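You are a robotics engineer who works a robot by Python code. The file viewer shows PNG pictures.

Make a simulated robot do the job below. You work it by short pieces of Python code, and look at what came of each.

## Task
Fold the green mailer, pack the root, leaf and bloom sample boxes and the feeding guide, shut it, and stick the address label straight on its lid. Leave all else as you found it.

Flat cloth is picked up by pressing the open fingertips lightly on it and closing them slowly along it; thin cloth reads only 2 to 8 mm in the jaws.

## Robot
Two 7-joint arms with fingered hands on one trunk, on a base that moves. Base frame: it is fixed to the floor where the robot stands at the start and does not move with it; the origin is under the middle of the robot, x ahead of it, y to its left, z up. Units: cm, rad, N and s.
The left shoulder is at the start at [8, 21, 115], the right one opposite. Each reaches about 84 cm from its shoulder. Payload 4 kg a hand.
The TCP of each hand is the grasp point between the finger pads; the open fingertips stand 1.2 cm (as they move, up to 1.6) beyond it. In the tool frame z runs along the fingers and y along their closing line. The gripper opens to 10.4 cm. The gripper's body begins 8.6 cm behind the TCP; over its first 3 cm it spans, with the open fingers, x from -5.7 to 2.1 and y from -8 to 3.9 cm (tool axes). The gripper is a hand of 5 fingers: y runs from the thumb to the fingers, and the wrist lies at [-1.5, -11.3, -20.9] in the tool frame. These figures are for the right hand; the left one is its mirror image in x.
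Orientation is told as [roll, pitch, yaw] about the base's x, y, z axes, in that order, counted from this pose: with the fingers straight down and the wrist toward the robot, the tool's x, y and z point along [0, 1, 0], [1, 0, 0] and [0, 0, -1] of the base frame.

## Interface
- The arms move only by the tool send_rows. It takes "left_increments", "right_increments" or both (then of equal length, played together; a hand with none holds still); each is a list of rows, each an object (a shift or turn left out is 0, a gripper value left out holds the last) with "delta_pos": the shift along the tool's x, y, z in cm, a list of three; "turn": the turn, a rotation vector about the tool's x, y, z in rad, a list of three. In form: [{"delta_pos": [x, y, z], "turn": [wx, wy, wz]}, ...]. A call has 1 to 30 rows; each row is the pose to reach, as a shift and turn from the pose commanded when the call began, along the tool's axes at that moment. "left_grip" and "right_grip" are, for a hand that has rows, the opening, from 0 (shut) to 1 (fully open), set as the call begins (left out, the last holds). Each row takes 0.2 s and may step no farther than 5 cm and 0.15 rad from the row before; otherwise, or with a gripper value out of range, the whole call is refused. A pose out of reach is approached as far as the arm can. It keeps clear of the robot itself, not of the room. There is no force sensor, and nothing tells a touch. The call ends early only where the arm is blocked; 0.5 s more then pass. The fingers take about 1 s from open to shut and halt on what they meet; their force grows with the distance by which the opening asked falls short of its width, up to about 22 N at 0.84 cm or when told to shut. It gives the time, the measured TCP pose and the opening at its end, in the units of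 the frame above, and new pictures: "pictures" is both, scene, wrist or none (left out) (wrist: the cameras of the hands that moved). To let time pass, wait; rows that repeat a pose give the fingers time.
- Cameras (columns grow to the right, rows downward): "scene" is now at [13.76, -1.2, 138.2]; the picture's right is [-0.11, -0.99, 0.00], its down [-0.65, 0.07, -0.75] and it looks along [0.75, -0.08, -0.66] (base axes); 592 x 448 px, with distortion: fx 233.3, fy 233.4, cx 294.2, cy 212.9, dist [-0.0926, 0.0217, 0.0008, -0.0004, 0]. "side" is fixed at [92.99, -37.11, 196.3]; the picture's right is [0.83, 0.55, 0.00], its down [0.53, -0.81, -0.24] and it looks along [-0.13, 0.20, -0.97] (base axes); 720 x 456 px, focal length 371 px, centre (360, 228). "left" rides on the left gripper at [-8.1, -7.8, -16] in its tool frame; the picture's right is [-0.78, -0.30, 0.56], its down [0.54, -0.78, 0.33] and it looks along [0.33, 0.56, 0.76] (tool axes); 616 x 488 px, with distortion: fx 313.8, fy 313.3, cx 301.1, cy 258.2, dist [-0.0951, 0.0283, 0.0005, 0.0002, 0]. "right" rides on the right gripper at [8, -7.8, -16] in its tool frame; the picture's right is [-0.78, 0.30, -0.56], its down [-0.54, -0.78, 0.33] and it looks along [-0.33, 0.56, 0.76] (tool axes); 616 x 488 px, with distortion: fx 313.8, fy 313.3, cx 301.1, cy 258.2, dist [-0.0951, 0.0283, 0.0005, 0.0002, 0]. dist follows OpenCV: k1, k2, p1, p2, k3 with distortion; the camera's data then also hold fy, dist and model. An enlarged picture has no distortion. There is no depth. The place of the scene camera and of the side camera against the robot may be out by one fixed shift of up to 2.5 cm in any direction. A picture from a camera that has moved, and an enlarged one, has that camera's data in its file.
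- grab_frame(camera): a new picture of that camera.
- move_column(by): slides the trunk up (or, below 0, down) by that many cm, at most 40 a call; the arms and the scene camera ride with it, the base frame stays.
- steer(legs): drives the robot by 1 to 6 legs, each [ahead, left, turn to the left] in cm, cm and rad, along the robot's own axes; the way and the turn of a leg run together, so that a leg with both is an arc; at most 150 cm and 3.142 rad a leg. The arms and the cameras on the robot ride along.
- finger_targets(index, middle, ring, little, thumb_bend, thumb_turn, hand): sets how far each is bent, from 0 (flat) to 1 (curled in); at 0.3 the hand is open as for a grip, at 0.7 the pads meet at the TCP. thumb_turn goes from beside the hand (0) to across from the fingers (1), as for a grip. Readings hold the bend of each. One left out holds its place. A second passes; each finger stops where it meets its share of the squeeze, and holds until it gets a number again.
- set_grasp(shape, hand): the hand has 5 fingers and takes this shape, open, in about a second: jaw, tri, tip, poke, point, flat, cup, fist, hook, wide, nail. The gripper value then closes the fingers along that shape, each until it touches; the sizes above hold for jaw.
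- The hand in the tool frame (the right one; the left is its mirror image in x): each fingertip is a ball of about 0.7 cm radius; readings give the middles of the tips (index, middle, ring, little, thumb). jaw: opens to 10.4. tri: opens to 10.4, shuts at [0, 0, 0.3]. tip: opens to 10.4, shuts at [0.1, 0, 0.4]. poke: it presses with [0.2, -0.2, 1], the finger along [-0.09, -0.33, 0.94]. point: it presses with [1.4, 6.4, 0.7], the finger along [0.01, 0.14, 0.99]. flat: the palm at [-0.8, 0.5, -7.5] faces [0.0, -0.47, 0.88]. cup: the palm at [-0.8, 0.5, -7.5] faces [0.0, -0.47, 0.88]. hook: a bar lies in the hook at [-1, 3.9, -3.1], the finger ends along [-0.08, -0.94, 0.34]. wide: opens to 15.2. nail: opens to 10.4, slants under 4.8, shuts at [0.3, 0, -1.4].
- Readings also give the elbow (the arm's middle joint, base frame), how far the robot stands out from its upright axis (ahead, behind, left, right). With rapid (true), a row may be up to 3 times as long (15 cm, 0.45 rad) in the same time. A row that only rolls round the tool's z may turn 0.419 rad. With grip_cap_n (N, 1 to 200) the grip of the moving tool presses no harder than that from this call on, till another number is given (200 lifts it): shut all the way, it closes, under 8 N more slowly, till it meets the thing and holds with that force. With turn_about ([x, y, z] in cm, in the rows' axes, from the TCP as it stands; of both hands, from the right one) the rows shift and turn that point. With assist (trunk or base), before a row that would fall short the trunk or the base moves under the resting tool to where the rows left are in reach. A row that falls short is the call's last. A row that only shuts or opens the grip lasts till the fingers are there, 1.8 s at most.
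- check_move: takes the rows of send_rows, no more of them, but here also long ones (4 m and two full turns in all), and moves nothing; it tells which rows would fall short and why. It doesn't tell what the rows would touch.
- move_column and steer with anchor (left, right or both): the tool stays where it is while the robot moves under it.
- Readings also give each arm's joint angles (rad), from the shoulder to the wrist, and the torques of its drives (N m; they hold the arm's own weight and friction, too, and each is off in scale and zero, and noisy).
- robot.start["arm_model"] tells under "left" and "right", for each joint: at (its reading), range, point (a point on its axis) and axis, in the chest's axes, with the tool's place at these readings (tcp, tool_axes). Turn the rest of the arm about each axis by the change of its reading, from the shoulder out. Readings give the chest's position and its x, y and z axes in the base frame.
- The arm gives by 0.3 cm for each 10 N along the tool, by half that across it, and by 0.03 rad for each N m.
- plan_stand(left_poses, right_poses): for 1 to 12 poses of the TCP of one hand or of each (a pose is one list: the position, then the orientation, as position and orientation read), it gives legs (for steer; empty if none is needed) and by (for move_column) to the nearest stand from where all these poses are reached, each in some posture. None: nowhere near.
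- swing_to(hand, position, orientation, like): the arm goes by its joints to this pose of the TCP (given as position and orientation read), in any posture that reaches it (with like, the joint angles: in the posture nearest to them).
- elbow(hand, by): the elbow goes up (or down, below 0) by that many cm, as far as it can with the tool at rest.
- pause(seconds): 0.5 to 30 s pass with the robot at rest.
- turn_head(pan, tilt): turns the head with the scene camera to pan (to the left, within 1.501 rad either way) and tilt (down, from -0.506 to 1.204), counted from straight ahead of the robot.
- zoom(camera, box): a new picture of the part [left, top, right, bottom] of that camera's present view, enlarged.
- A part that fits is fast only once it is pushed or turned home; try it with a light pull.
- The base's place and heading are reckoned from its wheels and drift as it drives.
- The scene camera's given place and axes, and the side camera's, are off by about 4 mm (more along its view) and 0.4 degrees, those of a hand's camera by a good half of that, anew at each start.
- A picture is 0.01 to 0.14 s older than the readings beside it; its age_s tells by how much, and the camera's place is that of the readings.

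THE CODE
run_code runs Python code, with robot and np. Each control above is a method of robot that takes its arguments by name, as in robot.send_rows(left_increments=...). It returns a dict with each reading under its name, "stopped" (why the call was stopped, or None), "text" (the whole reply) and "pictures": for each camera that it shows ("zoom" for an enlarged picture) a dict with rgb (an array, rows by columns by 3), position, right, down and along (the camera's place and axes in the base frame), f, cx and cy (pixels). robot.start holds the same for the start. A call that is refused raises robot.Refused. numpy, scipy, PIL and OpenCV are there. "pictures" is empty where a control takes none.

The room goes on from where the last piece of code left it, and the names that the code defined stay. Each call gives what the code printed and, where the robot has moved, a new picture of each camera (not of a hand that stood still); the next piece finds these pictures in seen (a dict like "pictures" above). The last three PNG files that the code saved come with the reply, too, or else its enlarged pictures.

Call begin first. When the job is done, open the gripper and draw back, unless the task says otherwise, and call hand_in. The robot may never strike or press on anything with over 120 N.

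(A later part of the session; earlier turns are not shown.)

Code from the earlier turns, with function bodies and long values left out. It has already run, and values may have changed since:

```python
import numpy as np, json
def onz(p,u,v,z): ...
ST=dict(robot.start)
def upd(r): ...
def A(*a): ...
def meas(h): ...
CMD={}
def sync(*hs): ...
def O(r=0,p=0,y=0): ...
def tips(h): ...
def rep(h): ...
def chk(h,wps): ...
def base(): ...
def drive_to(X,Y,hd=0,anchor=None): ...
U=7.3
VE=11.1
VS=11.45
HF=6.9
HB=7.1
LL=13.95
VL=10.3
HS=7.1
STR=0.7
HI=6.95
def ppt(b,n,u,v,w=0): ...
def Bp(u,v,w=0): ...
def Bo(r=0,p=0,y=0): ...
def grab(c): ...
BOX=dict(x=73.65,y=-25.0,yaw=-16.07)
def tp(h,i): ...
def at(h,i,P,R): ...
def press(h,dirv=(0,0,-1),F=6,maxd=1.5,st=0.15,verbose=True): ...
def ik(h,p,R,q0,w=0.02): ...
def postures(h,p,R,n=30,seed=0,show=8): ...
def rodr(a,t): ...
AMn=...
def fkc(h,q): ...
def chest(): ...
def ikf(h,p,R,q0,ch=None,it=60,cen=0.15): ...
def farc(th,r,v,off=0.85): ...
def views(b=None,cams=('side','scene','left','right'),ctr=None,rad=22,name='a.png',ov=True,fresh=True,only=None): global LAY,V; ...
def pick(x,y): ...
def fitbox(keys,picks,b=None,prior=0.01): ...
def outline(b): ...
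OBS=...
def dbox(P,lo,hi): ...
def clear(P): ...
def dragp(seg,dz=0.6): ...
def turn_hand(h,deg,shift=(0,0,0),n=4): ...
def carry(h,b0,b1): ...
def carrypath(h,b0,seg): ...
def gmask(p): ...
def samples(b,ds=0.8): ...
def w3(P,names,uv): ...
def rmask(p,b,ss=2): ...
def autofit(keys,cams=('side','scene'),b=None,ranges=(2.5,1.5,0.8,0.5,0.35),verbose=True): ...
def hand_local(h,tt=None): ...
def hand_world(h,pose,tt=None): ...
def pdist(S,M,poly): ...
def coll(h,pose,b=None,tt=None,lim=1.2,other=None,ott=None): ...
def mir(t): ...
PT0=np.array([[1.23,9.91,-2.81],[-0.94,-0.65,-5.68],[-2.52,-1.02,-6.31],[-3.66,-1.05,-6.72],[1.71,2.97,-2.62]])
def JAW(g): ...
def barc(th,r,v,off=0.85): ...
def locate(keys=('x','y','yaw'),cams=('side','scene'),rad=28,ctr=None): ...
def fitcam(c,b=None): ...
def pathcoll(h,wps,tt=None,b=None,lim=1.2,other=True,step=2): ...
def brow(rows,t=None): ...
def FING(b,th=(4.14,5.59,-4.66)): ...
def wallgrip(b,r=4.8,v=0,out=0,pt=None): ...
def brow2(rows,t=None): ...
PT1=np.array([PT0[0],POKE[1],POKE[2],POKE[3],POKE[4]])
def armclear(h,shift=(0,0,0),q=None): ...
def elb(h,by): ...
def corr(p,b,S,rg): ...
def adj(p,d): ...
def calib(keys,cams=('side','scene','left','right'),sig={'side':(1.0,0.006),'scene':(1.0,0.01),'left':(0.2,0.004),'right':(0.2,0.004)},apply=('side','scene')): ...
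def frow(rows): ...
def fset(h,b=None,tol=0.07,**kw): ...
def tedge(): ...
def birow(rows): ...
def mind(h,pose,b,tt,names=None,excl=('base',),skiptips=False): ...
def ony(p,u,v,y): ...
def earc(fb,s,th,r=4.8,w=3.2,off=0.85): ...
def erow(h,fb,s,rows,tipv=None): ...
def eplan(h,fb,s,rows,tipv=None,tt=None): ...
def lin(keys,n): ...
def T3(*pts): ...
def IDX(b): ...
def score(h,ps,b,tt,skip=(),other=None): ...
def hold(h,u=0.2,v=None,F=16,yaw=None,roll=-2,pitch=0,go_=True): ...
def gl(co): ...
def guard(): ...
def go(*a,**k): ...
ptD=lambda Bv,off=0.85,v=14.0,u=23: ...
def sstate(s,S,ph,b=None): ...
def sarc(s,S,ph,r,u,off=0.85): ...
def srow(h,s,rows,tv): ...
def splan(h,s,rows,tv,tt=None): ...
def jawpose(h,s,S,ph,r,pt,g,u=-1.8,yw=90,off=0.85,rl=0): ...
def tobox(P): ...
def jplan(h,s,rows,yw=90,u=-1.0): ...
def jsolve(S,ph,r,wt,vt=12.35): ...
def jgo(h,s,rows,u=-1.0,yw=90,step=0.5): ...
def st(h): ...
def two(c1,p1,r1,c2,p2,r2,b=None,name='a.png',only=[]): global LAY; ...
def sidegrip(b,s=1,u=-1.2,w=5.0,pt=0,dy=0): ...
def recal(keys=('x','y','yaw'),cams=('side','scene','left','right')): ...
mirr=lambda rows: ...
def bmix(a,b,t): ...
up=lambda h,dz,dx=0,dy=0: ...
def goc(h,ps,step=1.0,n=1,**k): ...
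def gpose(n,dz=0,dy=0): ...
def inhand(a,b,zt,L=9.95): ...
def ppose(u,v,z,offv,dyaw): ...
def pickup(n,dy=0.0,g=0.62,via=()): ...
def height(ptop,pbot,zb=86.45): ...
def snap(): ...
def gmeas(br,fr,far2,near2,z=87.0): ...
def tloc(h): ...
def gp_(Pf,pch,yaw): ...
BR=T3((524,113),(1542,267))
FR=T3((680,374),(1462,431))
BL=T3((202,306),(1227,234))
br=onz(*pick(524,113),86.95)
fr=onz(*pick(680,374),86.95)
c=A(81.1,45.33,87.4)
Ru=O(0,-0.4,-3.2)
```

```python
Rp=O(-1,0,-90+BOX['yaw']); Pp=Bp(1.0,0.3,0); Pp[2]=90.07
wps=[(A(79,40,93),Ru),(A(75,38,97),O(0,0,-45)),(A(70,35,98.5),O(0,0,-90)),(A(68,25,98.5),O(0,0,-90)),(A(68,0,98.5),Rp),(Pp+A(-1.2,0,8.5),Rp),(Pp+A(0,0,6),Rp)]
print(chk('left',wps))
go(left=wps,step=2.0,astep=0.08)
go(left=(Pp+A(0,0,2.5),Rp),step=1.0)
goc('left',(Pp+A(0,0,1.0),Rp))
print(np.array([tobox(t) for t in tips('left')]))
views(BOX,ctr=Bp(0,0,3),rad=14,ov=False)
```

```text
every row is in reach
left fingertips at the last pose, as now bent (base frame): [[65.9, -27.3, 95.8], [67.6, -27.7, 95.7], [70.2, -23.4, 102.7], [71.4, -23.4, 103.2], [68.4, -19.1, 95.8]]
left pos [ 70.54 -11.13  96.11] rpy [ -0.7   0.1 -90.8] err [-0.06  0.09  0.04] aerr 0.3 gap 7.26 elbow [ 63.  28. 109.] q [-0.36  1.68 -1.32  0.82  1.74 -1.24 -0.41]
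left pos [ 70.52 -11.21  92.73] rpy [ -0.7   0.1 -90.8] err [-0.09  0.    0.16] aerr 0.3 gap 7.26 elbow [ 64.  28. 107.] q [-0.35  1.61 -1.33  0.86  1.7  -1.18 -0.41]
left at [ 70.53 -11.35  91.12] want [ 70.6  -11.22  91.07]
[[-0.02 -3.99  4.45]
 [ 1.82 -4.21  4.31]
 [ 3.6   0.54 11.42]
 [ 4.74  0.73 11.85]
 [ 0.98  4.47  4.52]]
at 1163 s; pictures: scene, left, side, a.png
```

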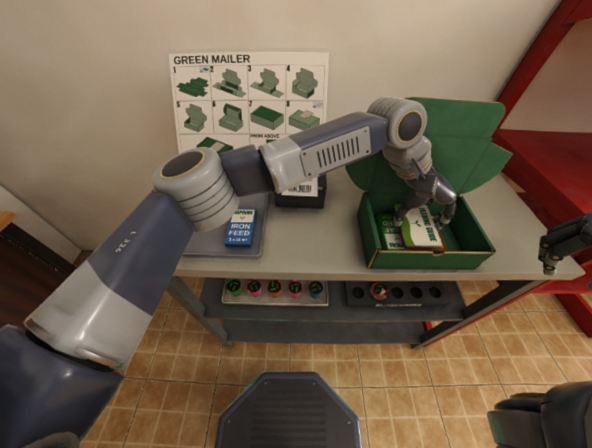

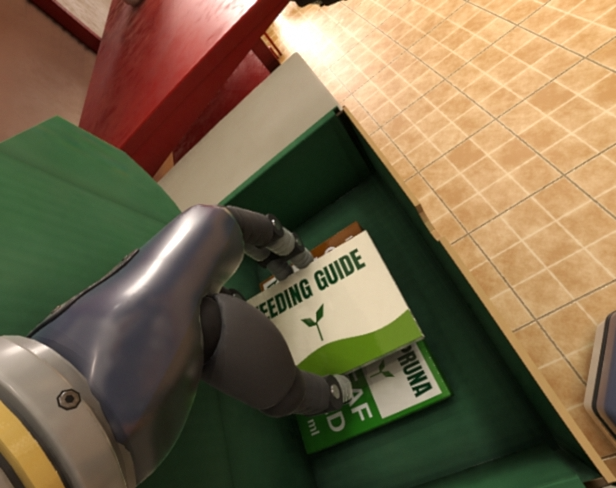

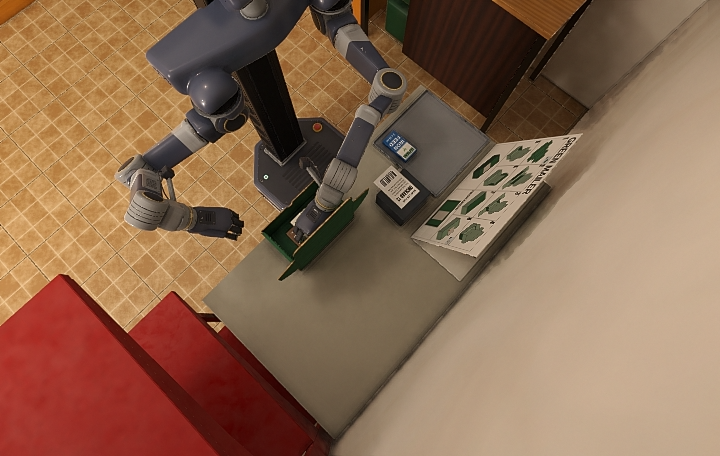

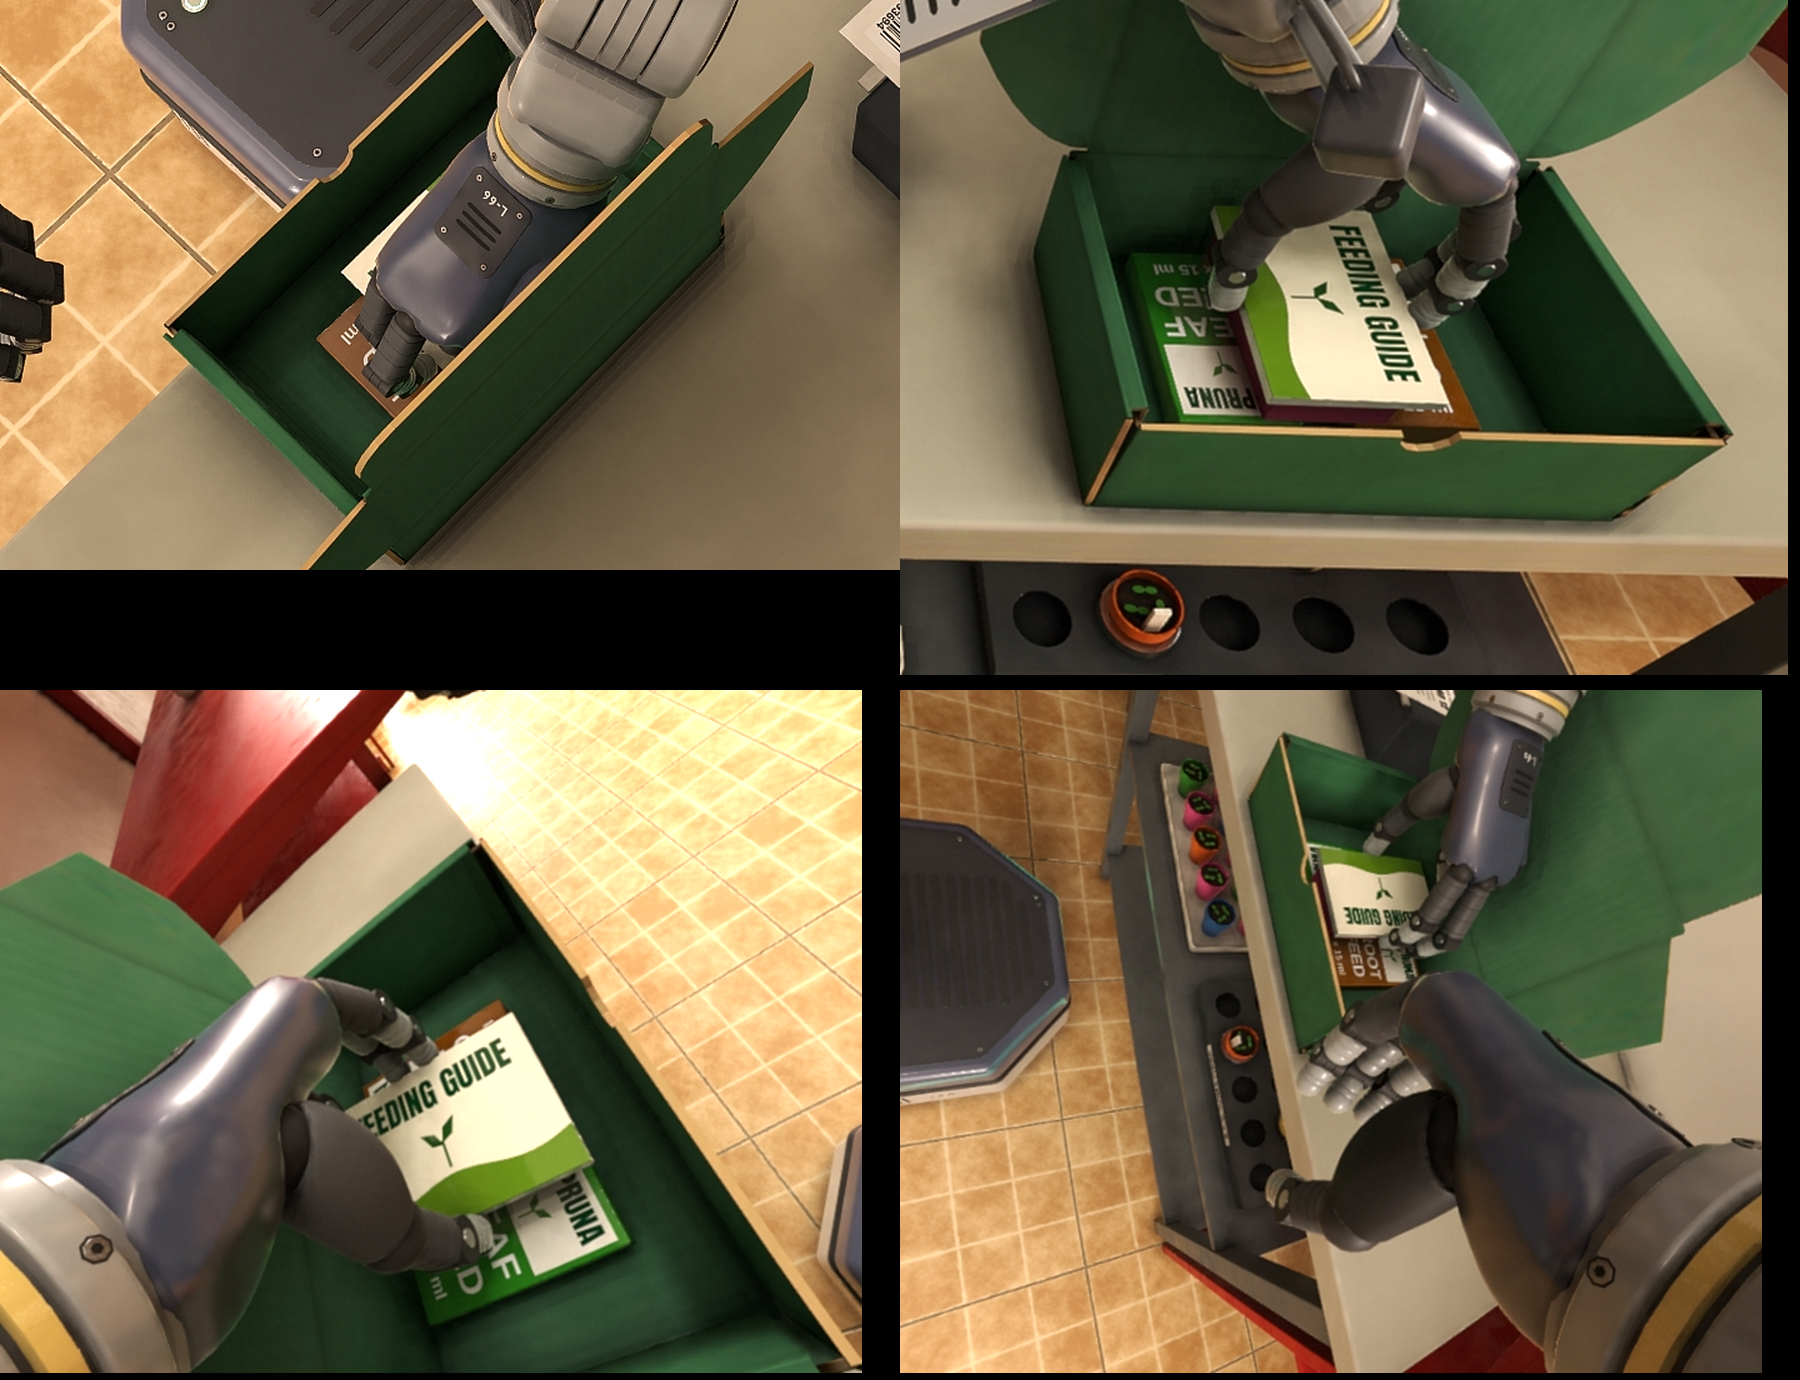

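```python
go(left=up('left',-1.3),step=0.4)
go(left=CMD['left'],lg=0.8); robot.pause(seconds=0.6)
go(left=[up('left',2.5),up('left',6,dx=-0.4),up('left',10,dx=-2)],step=1.5,cap=200)
go(left=(A(64,6,102),O(0,5,-70)),step=3)
views(BOX,ctr=Bp(0,0,3),rad=14,ov=False)
```

```text
left pos [ 70.66 -11.32  89.84] rpy [ -1.    0.  -90.7] err [-0.09  0.03  0.11] aerr 0.2 gap 7.26 elbow [ 64.  28. 106.] q [-0.35  1.57 -1.37  0.86  1.71 -1.13 -0.43]
left pos [ 70.67 -11.32  89.8 ] rpy [ -1.    0.1 -90.7] err [-0.08  0.03  0.07] aerr 0.2 gap 8.44 elbow [ 63.  29. 106.] q [-0.35  1.57 -1.37  0.86  1.71 -1.13 -0.43]
left pos [ 68.78 -11.3   99.89] rpy [ -0.9   0.2 -90.9] err [0.02 0.05 0.16] aerr 0.2 gap 8.45 elbow [ 63.  28. 111.] q [-0.38  1.73 -1.28  0.84  1.73 -1.29 -0.35]
left pos [ 63.95   6.08 102.15] rpy [  0.1   4.8 -70.1] err [-0.05  0.08  0.15] aerr 0.2 gap 8.45 elbow [ 62.  44. 115.] q [ 0.2   1.86 -1.2   1.61  1.73 -1.37  0.29]
at 1170 s; pictures: scene, left, side, a.png
```

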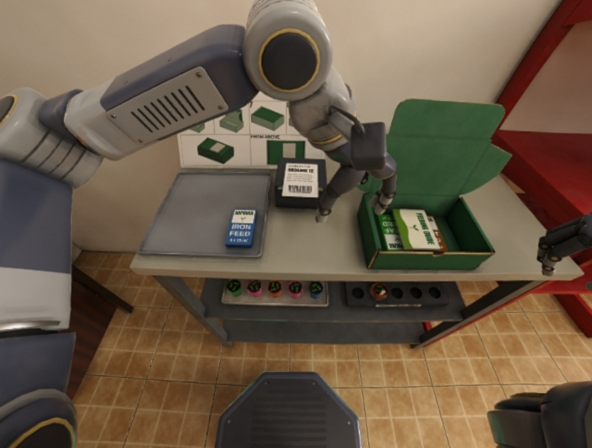

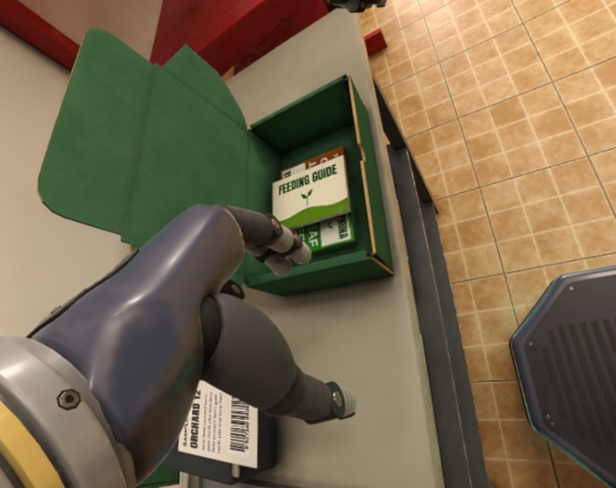

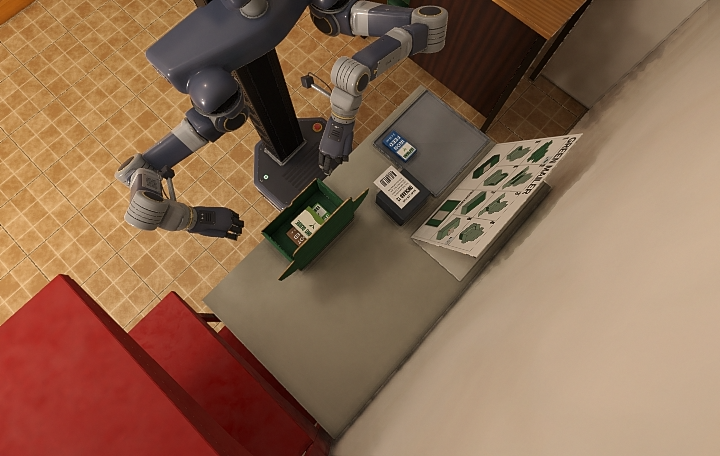

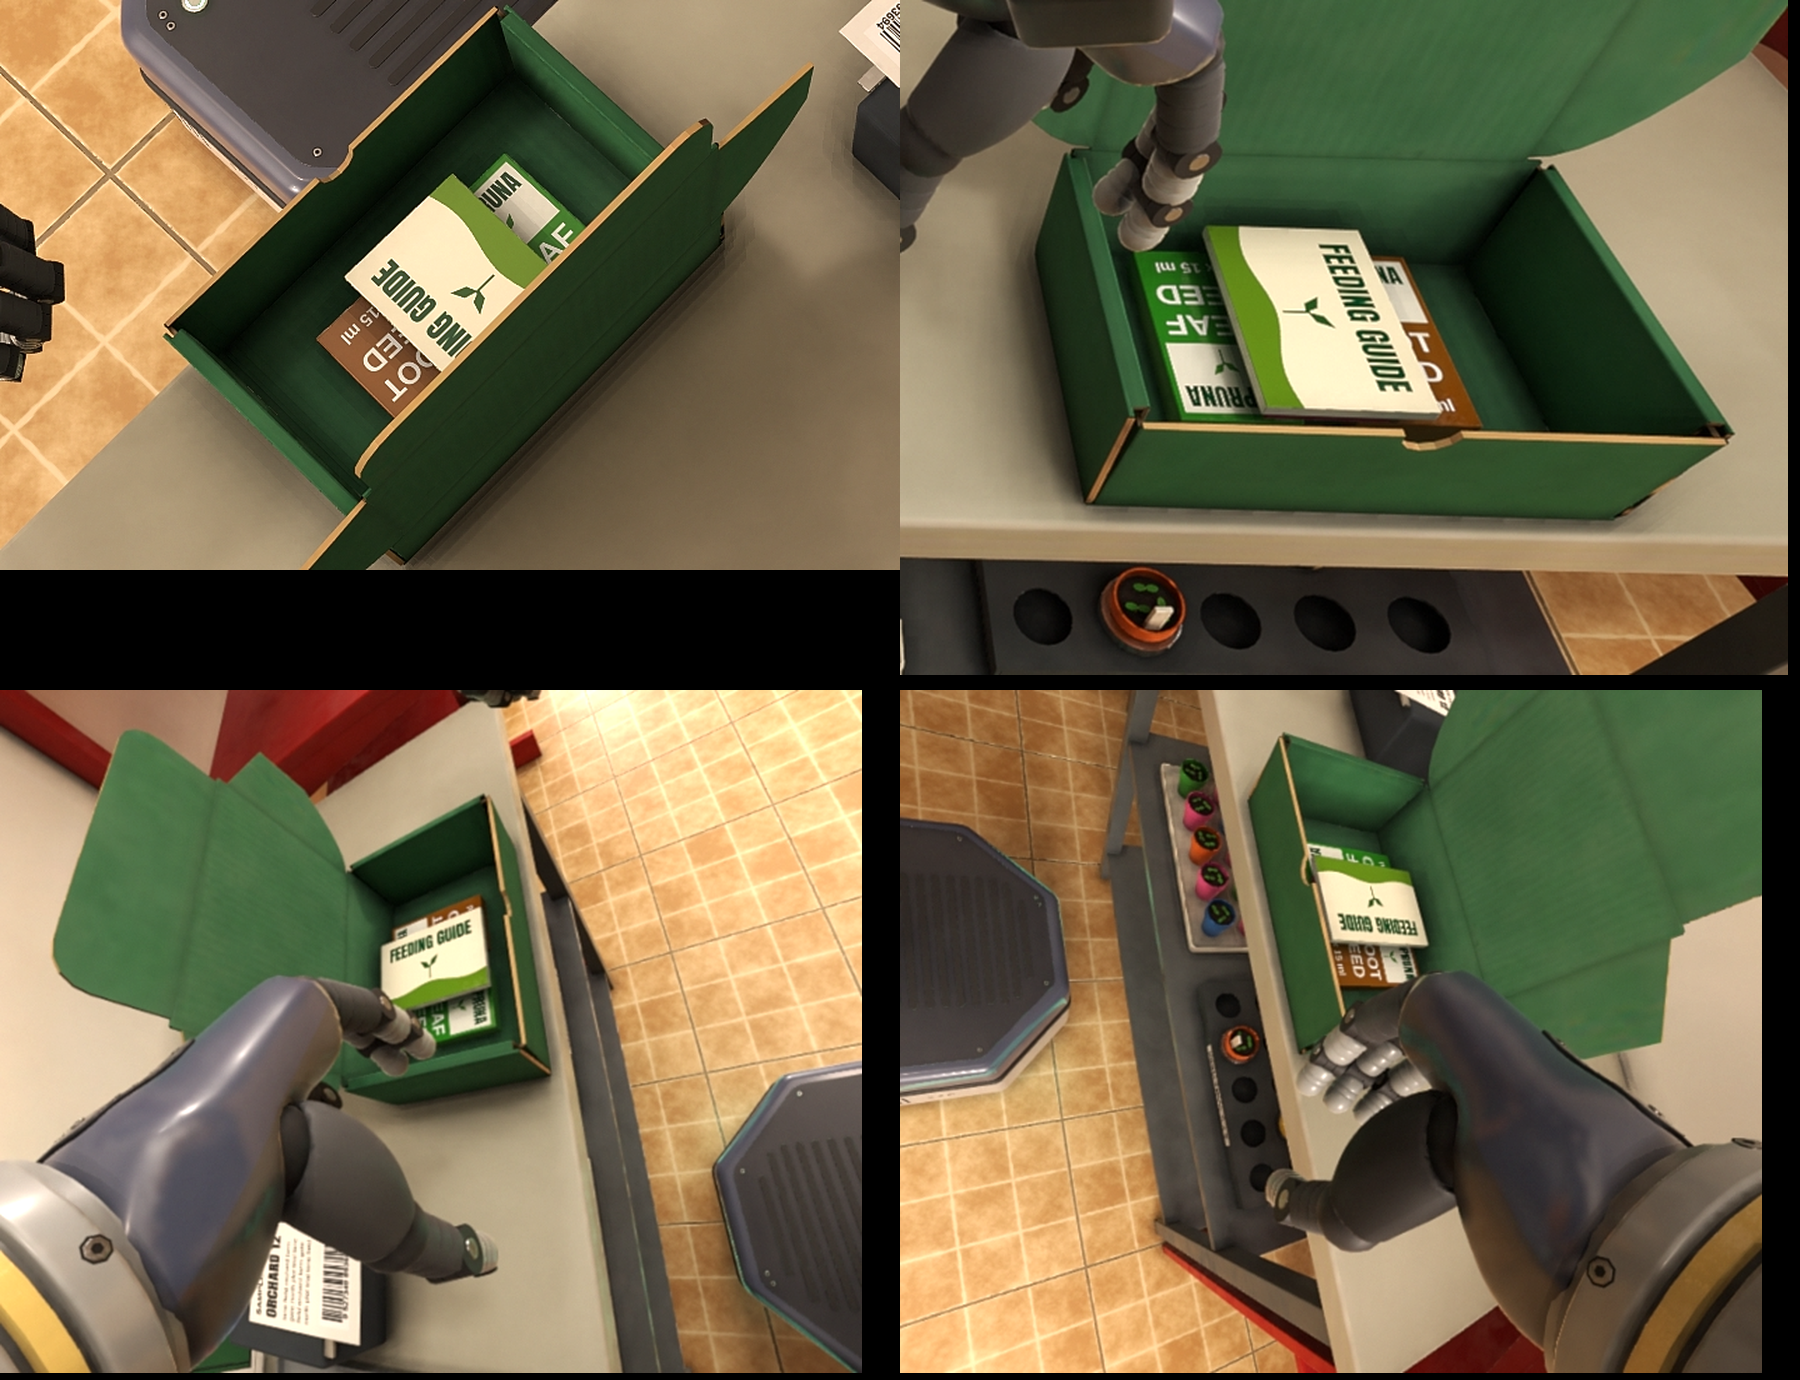

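```python
print(OBS); print(U,VE,VL,VS,HB,HF,HS,LL,HI,STR); print(PT0,PT1); print(base())
```

```text
{'holder': ((np.float64(77.55999999999999), np.float64(7.500000000000001), np.float64(86.0)), (np.float64(89.85999999999999), np.float64(19.8), np.float64(93.7))), 'label': ((np.float64(75.25999999999999), np.float64(10.0), np.float64(93.3)), (np.float64(87.05999999999999), np.float64(18.099999999999998), np.float64(93.8))), 'card': ((np.float64(92.25999999999999), np.float64(6.2), np.float64(86.0)), (np.float64(113.25999999999999), np.float64(51.2), np.float64(118.0))), 'shelf': ((np.float64(56.05999999999999), np.float64(-200.79999999999998), np.float64(78.0)), (np.float64(115.25999999999999), np.float64(-50.699999999999996), np.float64(93.3))), 'tray': ((64, 22, 86), (93, 50, 86.45)), 'table': ((np.float64(61.67321178802218), np.float64(-49.0), np.float64(82.5)), (np.float64(114.25999999999999), np.float64(49.2), np.float64(86.2))), 'upper': ((np.float64(55.75999999999999), np.float64(-200.79999999999998), np.float64(126.0)), (np.float64(115.25999999999999), np.float64(-50.3), np.float64(133.0))), 'cab': ((np.float64(-19.930000000000007), np.float64(90.18), np.float64(0.0)), (np.float64(85.07), np.float64(150.18), np.float64(200.0)))}
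7.3 11.1 10.3 11.45 7.1 6.9 7.1 13.95 6.95 0.7
[[ 1.23  9.91 -2.81]
 [-0.94 -0.65 -5.68]
 [-2.52 -1.02 -6.31]
 [-3.66 -1.05 -6.72]
 [ 1.71  2.97 -2.62]] [[ 1.23  9.91 -2.81]
 [-0.87 -0.44 -4.72]
 [-2.46 -0.71 -5.59]
 [-3.86 -0.86 -6.14]
 [ 0.62 -0.31 -4.14]]
(array([26.41, 15.81]), np.float64(0.17188733853924712))
at 1170 s; pictures: none, as the robot has not moved
```

```python
def darc(s,D,r=4.6,sl=7.3,off=0.85,b=None):
    b=dict(b or BOX); n='D'+('l' if s>0 else 'r'); b[n]=D
    return ppt(b,n,U+HB+sl,s*(VL+r),-off)
TRv=A(1.2,9.6,-2.55); TLv=A(-1.25,9.6,-2.55)
ttR=IDX(0); ttL=mir(IDX(0))
print([darc(1,D).round(1).tolist() for D in (0,45,90,132)])
res=[]
for D in (0,30,60,90,115,135):
    b=dict(BOX); b['Dl']=D; out=[]
    for rl in (-30,-20,-10,0,10):
        for pt in (0,10,22,35):
            for yw in (-80,-65,-50,-35):
                ps=at('left',TLv,darc(1,D),Bo(rl,pt,yw))
                sc=score('left',ps,b,ttL,skip=('Dl',)); out.append((round(sc[0],1),sc[1],rl,pt,yw))
    out.sort(reverse=True); print(D,out[:4]); print('   ',[o for o in out if o[2:] in((-20,22,-50),(-10,22,-50),(-20,10,-65),(-10,22,-65),(0,22,-65))])
```

```text
[[78.7, 3.3, 100.6], [75.2, 2.6, 100.8], [73.2, -0.4, 100.9], [73.7, -3.7, 100.9]]
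0 [(np.float64(1.1), 'card-wrist', -30, 35, -80), (np.float64(1.0), 'Dl-index1', -30, 35, -65), (np.float64(1.0), 'Dl-index1', -30, 0, -65), (np.float64(0.9), 'Dl-index1', -20, 0, -80)]
    [(np.float64(0.3), 'Dl-index1', -20, 10, -65), (np.float64(-0.2), 'Dl-index1', -10, 22, -65), (np.float64(-0.2), 'Dl-index1', -20, 22, -50), (np.float64(-0.6), 'Dl-index1', -10, 22, -50), (np.float64(-0.7), 'Dl-index1', 0, 22, -65)]
30 [(np.float64(1.9), 'Dl-index2', -30, 0, -80), (np.float64(1.8), 'Dl-index2', -20, 0, -80), (np.float64(1.8), 'Dl-index2', -30, 22, -80), (np.float64(1.8), 'Dl-index2', -30, 10, -80)]
    [(np.float64(1.2), 'Dl-index1', -20, 10, -65), (np.float64(0.7), 'Dl-index1', -20, 22, -50), (np.float64(0.5), 'Dl-index1', -10, 22, -65), (np.float64(0.2), 'Dl-index1', -10, 22, -50), (np.float64(0.0), 'Dl-index1', 0, 22, -65)]
60 [(np.float64(1.9), 'Dl-index2', -30, 10, -50), (np.float64(1.9), 'Dl-index2', -30, 10, -65), (np.float64(1.9), 'Dl-index2', -30, 0, -50), (np.float64(1.9), 'Dl-index2', -30, 0, -65)]
    [(np.float64(1.7), 'Dl-index2', -20, 10, -65), (np.float64(1.4), 'Dl-index1', -20, 22, -50), (np.float64(1.1), 'Dl-index1', -10, 22, -65), (np.float64(0.9), 'Dl-index1', -10, 22, -50), (np.float64(0.7), 'Dl-index1', 0, 22, -65)]
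90 [(np.float64(2.0), 'Dl-index2', -30, 0, -35), (np.float64(1.9), 'Dl-index2', -20, 0, -50), (np.float64(1.9), 'Dl-index2', -30, 10, -35), (np.float64(1.9), 'Dl-index2', -30, 0, -50)]
    [(np.float64(1.7), 'Dl-index2', -20, 10, -65), (np.float64(1.6), 'Dl-index2', -20, 22, -50), (np.float64(1.3), 'Dl-index1', -10, 22, -50), (np.float64(1.3), 'Dl-index1', -10, 22, -65), (np.float64(1.1), 'Dl-index1', 0, 22, -65)]
115 [(np.float64(1.9), 'Dl-index2', -20, 0, -35), (np.float64(1.9), 'Dl-index2', -30, 0, -35), (np.float64(1.8), 'Dl-index2', -10, 0, -35), (np.float64(1.8), 'Dl-index2', -20, 0, -50)]
    [(np.float64(1.5), 'Dl-index2', -20, 22, -50), (np.float64(1.5), 'Dl-index2', -20, 10, -65), (np.float64(1.4), 'Dl-index1', -10, 22, -50), (np.float64(1.2), 'Dl-index1', 0, 22, -65), (np.float64(1.2), 'Dl-index1', -10, 22, -65)]
135 [(np.float64(1.8), 'Dl-index2', -20, 0, -35), (np.float64(1.8), 'Dl-index2', -30, 0, -35), (np.float64(1.7), 'Dl-index2', 10, 0, -35), (np.float64(1.7), 'Dl-index2', 10, 0, -50)]
    [(np.float64(1.4), 'Dl-index2', -20, 10, -65), (np.float64(1.2), 'Dl-index1', -10, 22, -50), (np.float64(1.2), 'Dl-index1', -20, 22, -50), (np.float64(1.1), 'Dl-index1', 0, 22, -65), (np.float64(0.9), 'Dl-index1', -10, 22, -65)]
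at 1170 s; pictures: none, as the robot has not moved
```

```python
keys=[(-12,-25,0,-70),(0,-25,0,-70),(60,-22,3,-60),(135,-12,3,-45)]
def dpose(h,s,row,r=4.6,sl=7.3,b=None):
    D,rl,pt,yw=row
    return at(h,TLv if h=='left' else TRv,darc(s,D,r,sl,b=b),Bo(s*rl,pt,s*yw))
def hpose(h,u,v,yaw,pitch=0,roll=0,w=4.1):
    tt=JAW(0.12) if h=='right' else mir(JAW(0.12))
    return at(h,tt[0],Bp(u,v,w),Bo(roll,pitch,yaw))
for yaw in (0,15,30,45):
  for pitch in (0,10,20):
    for u in (3,3.5,4,4.5,5):
        ps=hpose('right',u,0.3,yaw,pitch); S,Lb=hand_world('right',ps,JAW(0.12)); Q=np.array([tobox(x[:3]) for x in S]); ex=Q[:,0]+S[:,3]; i=ex.argmax()
        if u==3: print(yaw,pitch,'max u %.1f'%ex[i],Lb[i],Q[i].round(1),'vrange',(Q[:,1]-S[:,3])[Q[:,2]<21].min().round(1),(Q[:,1]+S[:,3])[(Q[:,2]<21)&(Q[:,0]>0)].max().round(1))
print([ppt(BOX,'L',U+HB+s_,0,0).round(2) for s_ in (0,5,13.95)], tobox(ppt(BOX,'L',U+HB+5,0,0)))
```

```text
0 0 max u 6.3 middle1 [ 5.4 -1.4  7.3] vrange -6.1 1.8
0 10 max u 7.3 middle1 [ 6.3 -1.4 11.7] vrange -6.2 2.1
0 20 max u 8.6 palm [ 7.3 -1.4 11.6] vrange -6.1 2.1
15 0 max u 6.8 ring1 [ 5.9 -2.5  7.8] vrange -8.0 2.1
15 10 max u 7.6 middle1 [ 6.7 -0.5 11.7] vrange -6.8 2.5
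15 20 max u 8.9 palm [ 7.6 -0.2 11.6] vrange -5.4 2.9
30 0 max u 7.4 little1 [ 6.5 -3.4  9.3] vrange -10.0 2.4
30 10 max u 8.2 little1 [ 7.3 -3.   9. ] vrange -8.0 3.2
30 20 max u 9.5 palm [ 8.2 -2.7 13.1] vrange -5.5 3.9
45 0 max u 8.3 little1 [ 7.4 -2.4  9.3] vrange -11.6 2.6
45 10 max u 8.9 palm [ 7.7 -2.4 13.5] vrange -8.9 3.7
45 20 max u 10.1 palm [ 8.8 -1.2 13.1] vrange -5.3 4.7
[array([ 77.18, -11.62,  93.39]), array([ 77.47, -11.62,  98.39]), array([ 77.99, -11.63, 107.32])] [ 7.87  0.   12.09]
at 1170 s; pictures: none, as the robot has not moved
```

```python
qL0=np.array(ST['left_joint angles']); qR0=np.array(ST['right_joint angles']); print(qL0,qR0,AMn['left']['rg'].round(2).tolist())
def evalstand(X,Y,hd,zc=106.3,verbose=False):
    ch=(A(X,Y,zc),hd); out=[]
    for s,hw,hh in((1,'left','right'),(-1,'right','left')):
        q=qL0.copy(); ms=[]
        if hw=='right': q=qR0.copy()
        for row in keys:
            ps=dpose(hw,s,row); q,e,m,el=ikf(hw,ps[0],ps[1],q,ch); ms.append(m-e)
            if verbose: print(hw,row,q.round(2),round(e,2),round(m,2),el.round(0))
        ps=hpose(hh,2.5,0.4+s*0.8,s*10,12); q,e,m,el=ikf(hh,ps[0],ps[1],qR0 if hh=='right' else qL0,ch)
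        if verbose: print(hh,'hold',q.round(2),round(e,2),round(m,2),el.round(0))
        out+= [round(min(ms),2),round(m-e,2)]
    return out
for X in (14,18,22,26):
    for zc in (106.3,114,122):
        print(X,zc,evalstand(X,-11.5,0,zc))
```

```text
[ 0.2   1.86 -1.2   1.61  1.73 -1.37  0.29] [ 1.75  1.39 -0.85  1.71  1.92 -1.97 -0.77] [[-1.87, 1.87], [-1.15, 2.16], [-2.57, 2.57], [0.03, 2.57], [-2.86, 2.86], [-2.01, 2.01], [-3.0, 3.0]]
14 106.3 [np.float64(-47.12), np.float64(0.5), np.float64(-36.08), np.float64(0.5)]
14 114 [np.float64(-41.58), np.float64(0.6), np.float64(-25.83), np.float64(0.61)]
14 122 [np.float64(-37.81), np.float64(0.7), np.float64(-26.23), np.float64(0.73)]
18 106.3 [np.float64(-0.7), np.float64(0.48), np.float64(0.07), np.float64(0.48)]
18 114 [np.float64(0.13), np.float64(0.58), np.float64(0.19), np.float64(0.59)]
18 122 [np.float64(0.13), np.float64(0.67), np.float64(0.27), np.float64(0.69)]
22 106.3 [np.float64(0.13), np.float64(0.46), np.float64(0.17), np.float64(0.46)]
22 114 [np.float64(0.24), np.float64(0.56), np.float64(0.27), np.float64(0.57)]
22 122 [np.float64(0.33), np.float64(0.64), np.float64(0.36), np.float64(0.66)]
26 106.3 [np.float64(0.2), np.float64(0.43), np.float64(0.22), np.float64(0.44)]
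26 114 [np.float64(0.3), np.float64(0.54), np.float64(0.32), np.float64(0.55)]
26 122 [np.float64(0.39), np.float64(0.61), np.float64(0.41), np.float64(0.63)]
at 1170 s; pictures: none, as the robot has not moved
```

```python
for X,Y,zc in ((24,-11.5,112),(24,-8,112),(24,-8,118)):
    print('---',X,Y,zc); evalstand(X,Y,0,zc,verbose=True)
    ch=(A(X,Y,zc),0); q=qR0.copy()
    for row in keys:
        ps=dpose('right',-1,row); q,e,m,el=ikf('right',ps[0],ps[1],q,ch)
        print('   ',row[0],armclear('right',shift=ch[0]-chest()[0],q=q))
print(ST['stands out'])
```

```text
--- 24 -11.5 112
left (-12, -25, 0, -70) [ 0.71  1.54 -1.31  0.81  2.14 -1.76 -0.86] 0.0 0.25 [ 53.  30. 111.]
left (0, -25, 0, -70) [ 0.75  1.54 -1.32  0.86  2.15 -1.75 -0.85] 0.0 0.26 [ 52.  31. 111.]
left (60, -22, 3, -60) [ 0.99  1.48 -1.25  1.37  2.05 -1.58 -0.48] 0.0 0.43 [ 47.  35. 109.]
left (135, -12, 3, -45) [ 1.    1.43 -1.18  1.8   1.71 -1.39  0.06] 0.0 0.62 [ 46.  35. 107.]
right hold [ 0.3   1.55 -1.49  1.64  1.16 -1.48  1.18] 0.0 0.52 [ 60. -43. 111.]
right (-12, -25, 0, -70) [ 0.75  1.53 -1.3   0.88  2.14 -1.73 -0.82] 0.0 0.27 [ 52. -54. 110.]
right (0, -25, 0, -70) [ 0.79  1.52 -1.31  0.93  2.15 -1.73 -0.8 ] 0.0 0.28 [ 51. -55. 110.]
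right (60, -22, 3, -60) [ 1.02  1.47 -1.24  1.42  2.04 -1.57 -0.43] 0.0 0.44 [ 46. -59. 109.]
right (135, -12, 3, -45) [ 1.01  1.43 -1.17  1.83  1.69 -1.39  0.11] 0.0 0.62 [ 46. -59. 107.]
left hold [ 0.33  1.54 -1.48  1.66  1.16 -1.47  1.14] 0.0 0.53 [ 59.  21. 111.]
    -12 {'upper': 5.4}
    0 {'upper': 5.3}
    60 {'upper': 4.2}
    135 {}
--- 24 -8 112
left (-12, -25, 0, -70) [ 0.67  1.52 -1.28  0.88  2.11 -1.71 -0.78] 0.0 0.3 [ 54.  33. 110.]
left (0, -25, 0, -70) [ 0.71  1.51 -1.29  0.93  2.12 -1.7  -0.76] 0.0 0.31 [ 53.  34. 110.]
left (60, -22, 3, -60) [ 0.93  1.47 -1.23  1.42  2.01 -1.54 -0.38] 0.0 0.47 [ 48.  38. 108.]
left (135, -12, 3, -45) [ 0.9   1.44 -1.18  1.81  1.66 -1.37  0.17] 0.0 0.64 [ 49.  37. 107.]
right hold [ 0.42  1.54 -1.49  1.71  1.17 -1.47  1.13] 0.0 0.53 [ 58. -43. 111.]
right (-12, -25, 0, -70) [ 0.78  1.55 -1.34  0.79  2.17 -1.79 -0.91] 0.0 0.22 [ 52. -51. 111.]
right (0, -25, 0, -70) [ 0.82  1.55 -1.34  0.85  2.17 -1.78 -0.89] 0.0 0.23 [ 51. -52. 111.]
right (60, -22, 3, -60) [ 1.07  1.49 -1.26  1.36  2.08 -1.61 -0.53] 0.0 0.4 [ 44. -56. 109.]
right (135, -12, 3, -45) [ 1.1   1.42 -1.17  1.8   1.74 -1.41 -0.  ] 0.0 0.59 [ 43. -56. 107.]
left hold [ 0.21  1.55 -1.49  1.58  1.15 -1.48  1.18] 0.0 0.52 [ 61.  21. 111.]
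    -12 {'upper': 5.4}
    0 {'upper': 5.3}
    60 {'upper': 4.2}
    135 {}
--- 24 -8 118
left (-12, -25, 0, -70) [ 0.68  1.41 -1.32  0.89  2.05 -1.64 -0.85] 0.0 0.37 [ 53.  33. 113.]
left (0, -25, 0, -70) [ 0.72  1.41 -1.33  0.94  2.06 -1.63 -0.84] 0.0 0.38 [ 53.  34. 113.]
left (60, -22, 3, -60) [ 0.95  1.36 -1.33  1.44  1.94 -1.46 -0.46] 0.0 0.55 [ 47.  38. 111.]
left (135, -12, 3, -45) [ 0.94  1.31 -1.32  1.84  1.53 -1.28  0.12] 0.0 0.72 [ 47.  37. 110.]
right hold [ 0.42  1.4  -1.57  1.7   1.   -1.4   1.15] 0.0 0.6 [ 58. -43. 113.]
right (-12, -25, 0, -70) [ 0.78  1.45 -1.37  0.8   2.1  -1.71 -0.98] 0.0 0.29 [ 51. -51. 114.]
right (0, -25, 0, -70) [ 0.82  1.44 -1.38  0.86  2.11 -1.71 -0.97] 0.0 0.3 [ 50. -52. 114.]
right (60, -22, 3, -60) [ 1.09  1.39 -1.35  1.38  2.   -1.53 -0.6 ] 0.0 0.48 [ 44. -56. 112.]
right (135, -12, 3, -45) [ 1.14  1.3  -1.31  1.83  1.62 -1.32 -0.06] 0.0 0.69 [ 42. -56. 110.]
left hold [ 0.22  1.41 -1.56  1.57  1.01 -1.41  1.19] 0.0 0.59 [ 60.  21. 113.]
    -12 {'upper': 4.6}
    0 {'upper': 4.9}
    60 {'upper': 4.2}
    135 {}
[44.2, 27.0, 34.7, 56.0]
at 1170 s; pictures: none, as the robot has not moved
```

```python
wl=[(A(56,30,104),O(0,5,-40))]; wr=[(A(56,-8,102),O(0,5,25))]
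go(left=wl,step=3)
print(chk('right',wr)); go(right=wr,step=3)
upd(robot.move_column(by=6)); sync()
drive_to(24,-10,0)
rep('left'); rep('right')
recal(('x','y','yaw'))
```

```text
left pos [ 55.67  30.28 104.15] rpy [ -0.    5.  -40.2] err [-0.33  0.28  0.15] aerr 0.2 gap 8.45 elbow [ 49.  63. 110.] q [ 1.03  1.75 -0.61  2.15  2.   -1.75  0.63]
every row is in reach
right fingertips at the last pose, as now bent (base frame): [[55.8, -16.4, 101.4], [56.3, -18.1, 101.5], [56.8, -19.6, 101.7], [57.5, -21.0, 102.9], [51.1, -18.3, 101.9]]
right pos [ 55.84  -8.07 101.96] rpy [-0.3  4.9 25. ] err [-0.16 -0.07 -0.04] aerr 0.4 gap 3.71 elbow [ 32. -35. 110.] q [ 1.63  1.76 -0.68  2.2   2.11 -1.59  0.38]
None (array([ 24.24, -10.18]), np.float64(0.2291831180523279))
left pos [ 53.68   4.16 110.09] rpy [  0.1   4.9 -40.2] err [0. 0. 0.] aerr 0.0 gap 8.45 elbow [ 46.  37. 116.] q [ 1.03  1.77 -0.59  2.13  2.01 -1.76  0.63]
right pos [ 53.29 -34.08 107.88] rpy [-0.1  4.7 25.2] err [0. 0. 0.] aerr 0.0 gap 3.71 elbow [ 30. -61. 115.] q [ 1.63  1.76 -0.68  2.19  2.11 -1.59  0.38]
{'x': 69.6, 'y': -11.51, 'yaw': -0.79} n [242] med 0.04
{'x': 69.68, 'y': -11.38, 'yaw': -0.88} [238, 190, 189, 202]
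side [ 0.03 -0.07 -0.07] [ 0.1  -0.01 -0.06]
scene [ 0.09  0.02 -0.15] [-0.07 -0.02 -0.01]
left [-0.05  0.08  0.16] [ 0.07 -0.13  0.03]
right [ 0.04 -0.08  0.13] [ 0.02 -0.14 -0.02]
{'x': 69.74, 'y': -11.38, 'yaw': -0.92} [237, 189, 199, 198]
side [ 0.03 -0.17 -0.03] [ 0.08 -0.01 -0.05]
scene [ 0.03  0.03 -0.03] [-0.01 -0.05 -0.04]
left [-0.04  0.03  0.12] [ 0.06 -0.08 -0.01]
right [ 0.04 -0.03  0.04] [-0.02 -0.03  0.02]
world shift [0.14 0.13 0.  ] -0.13
at 1178 s; pictures: scene, right, left, side, a.png
```

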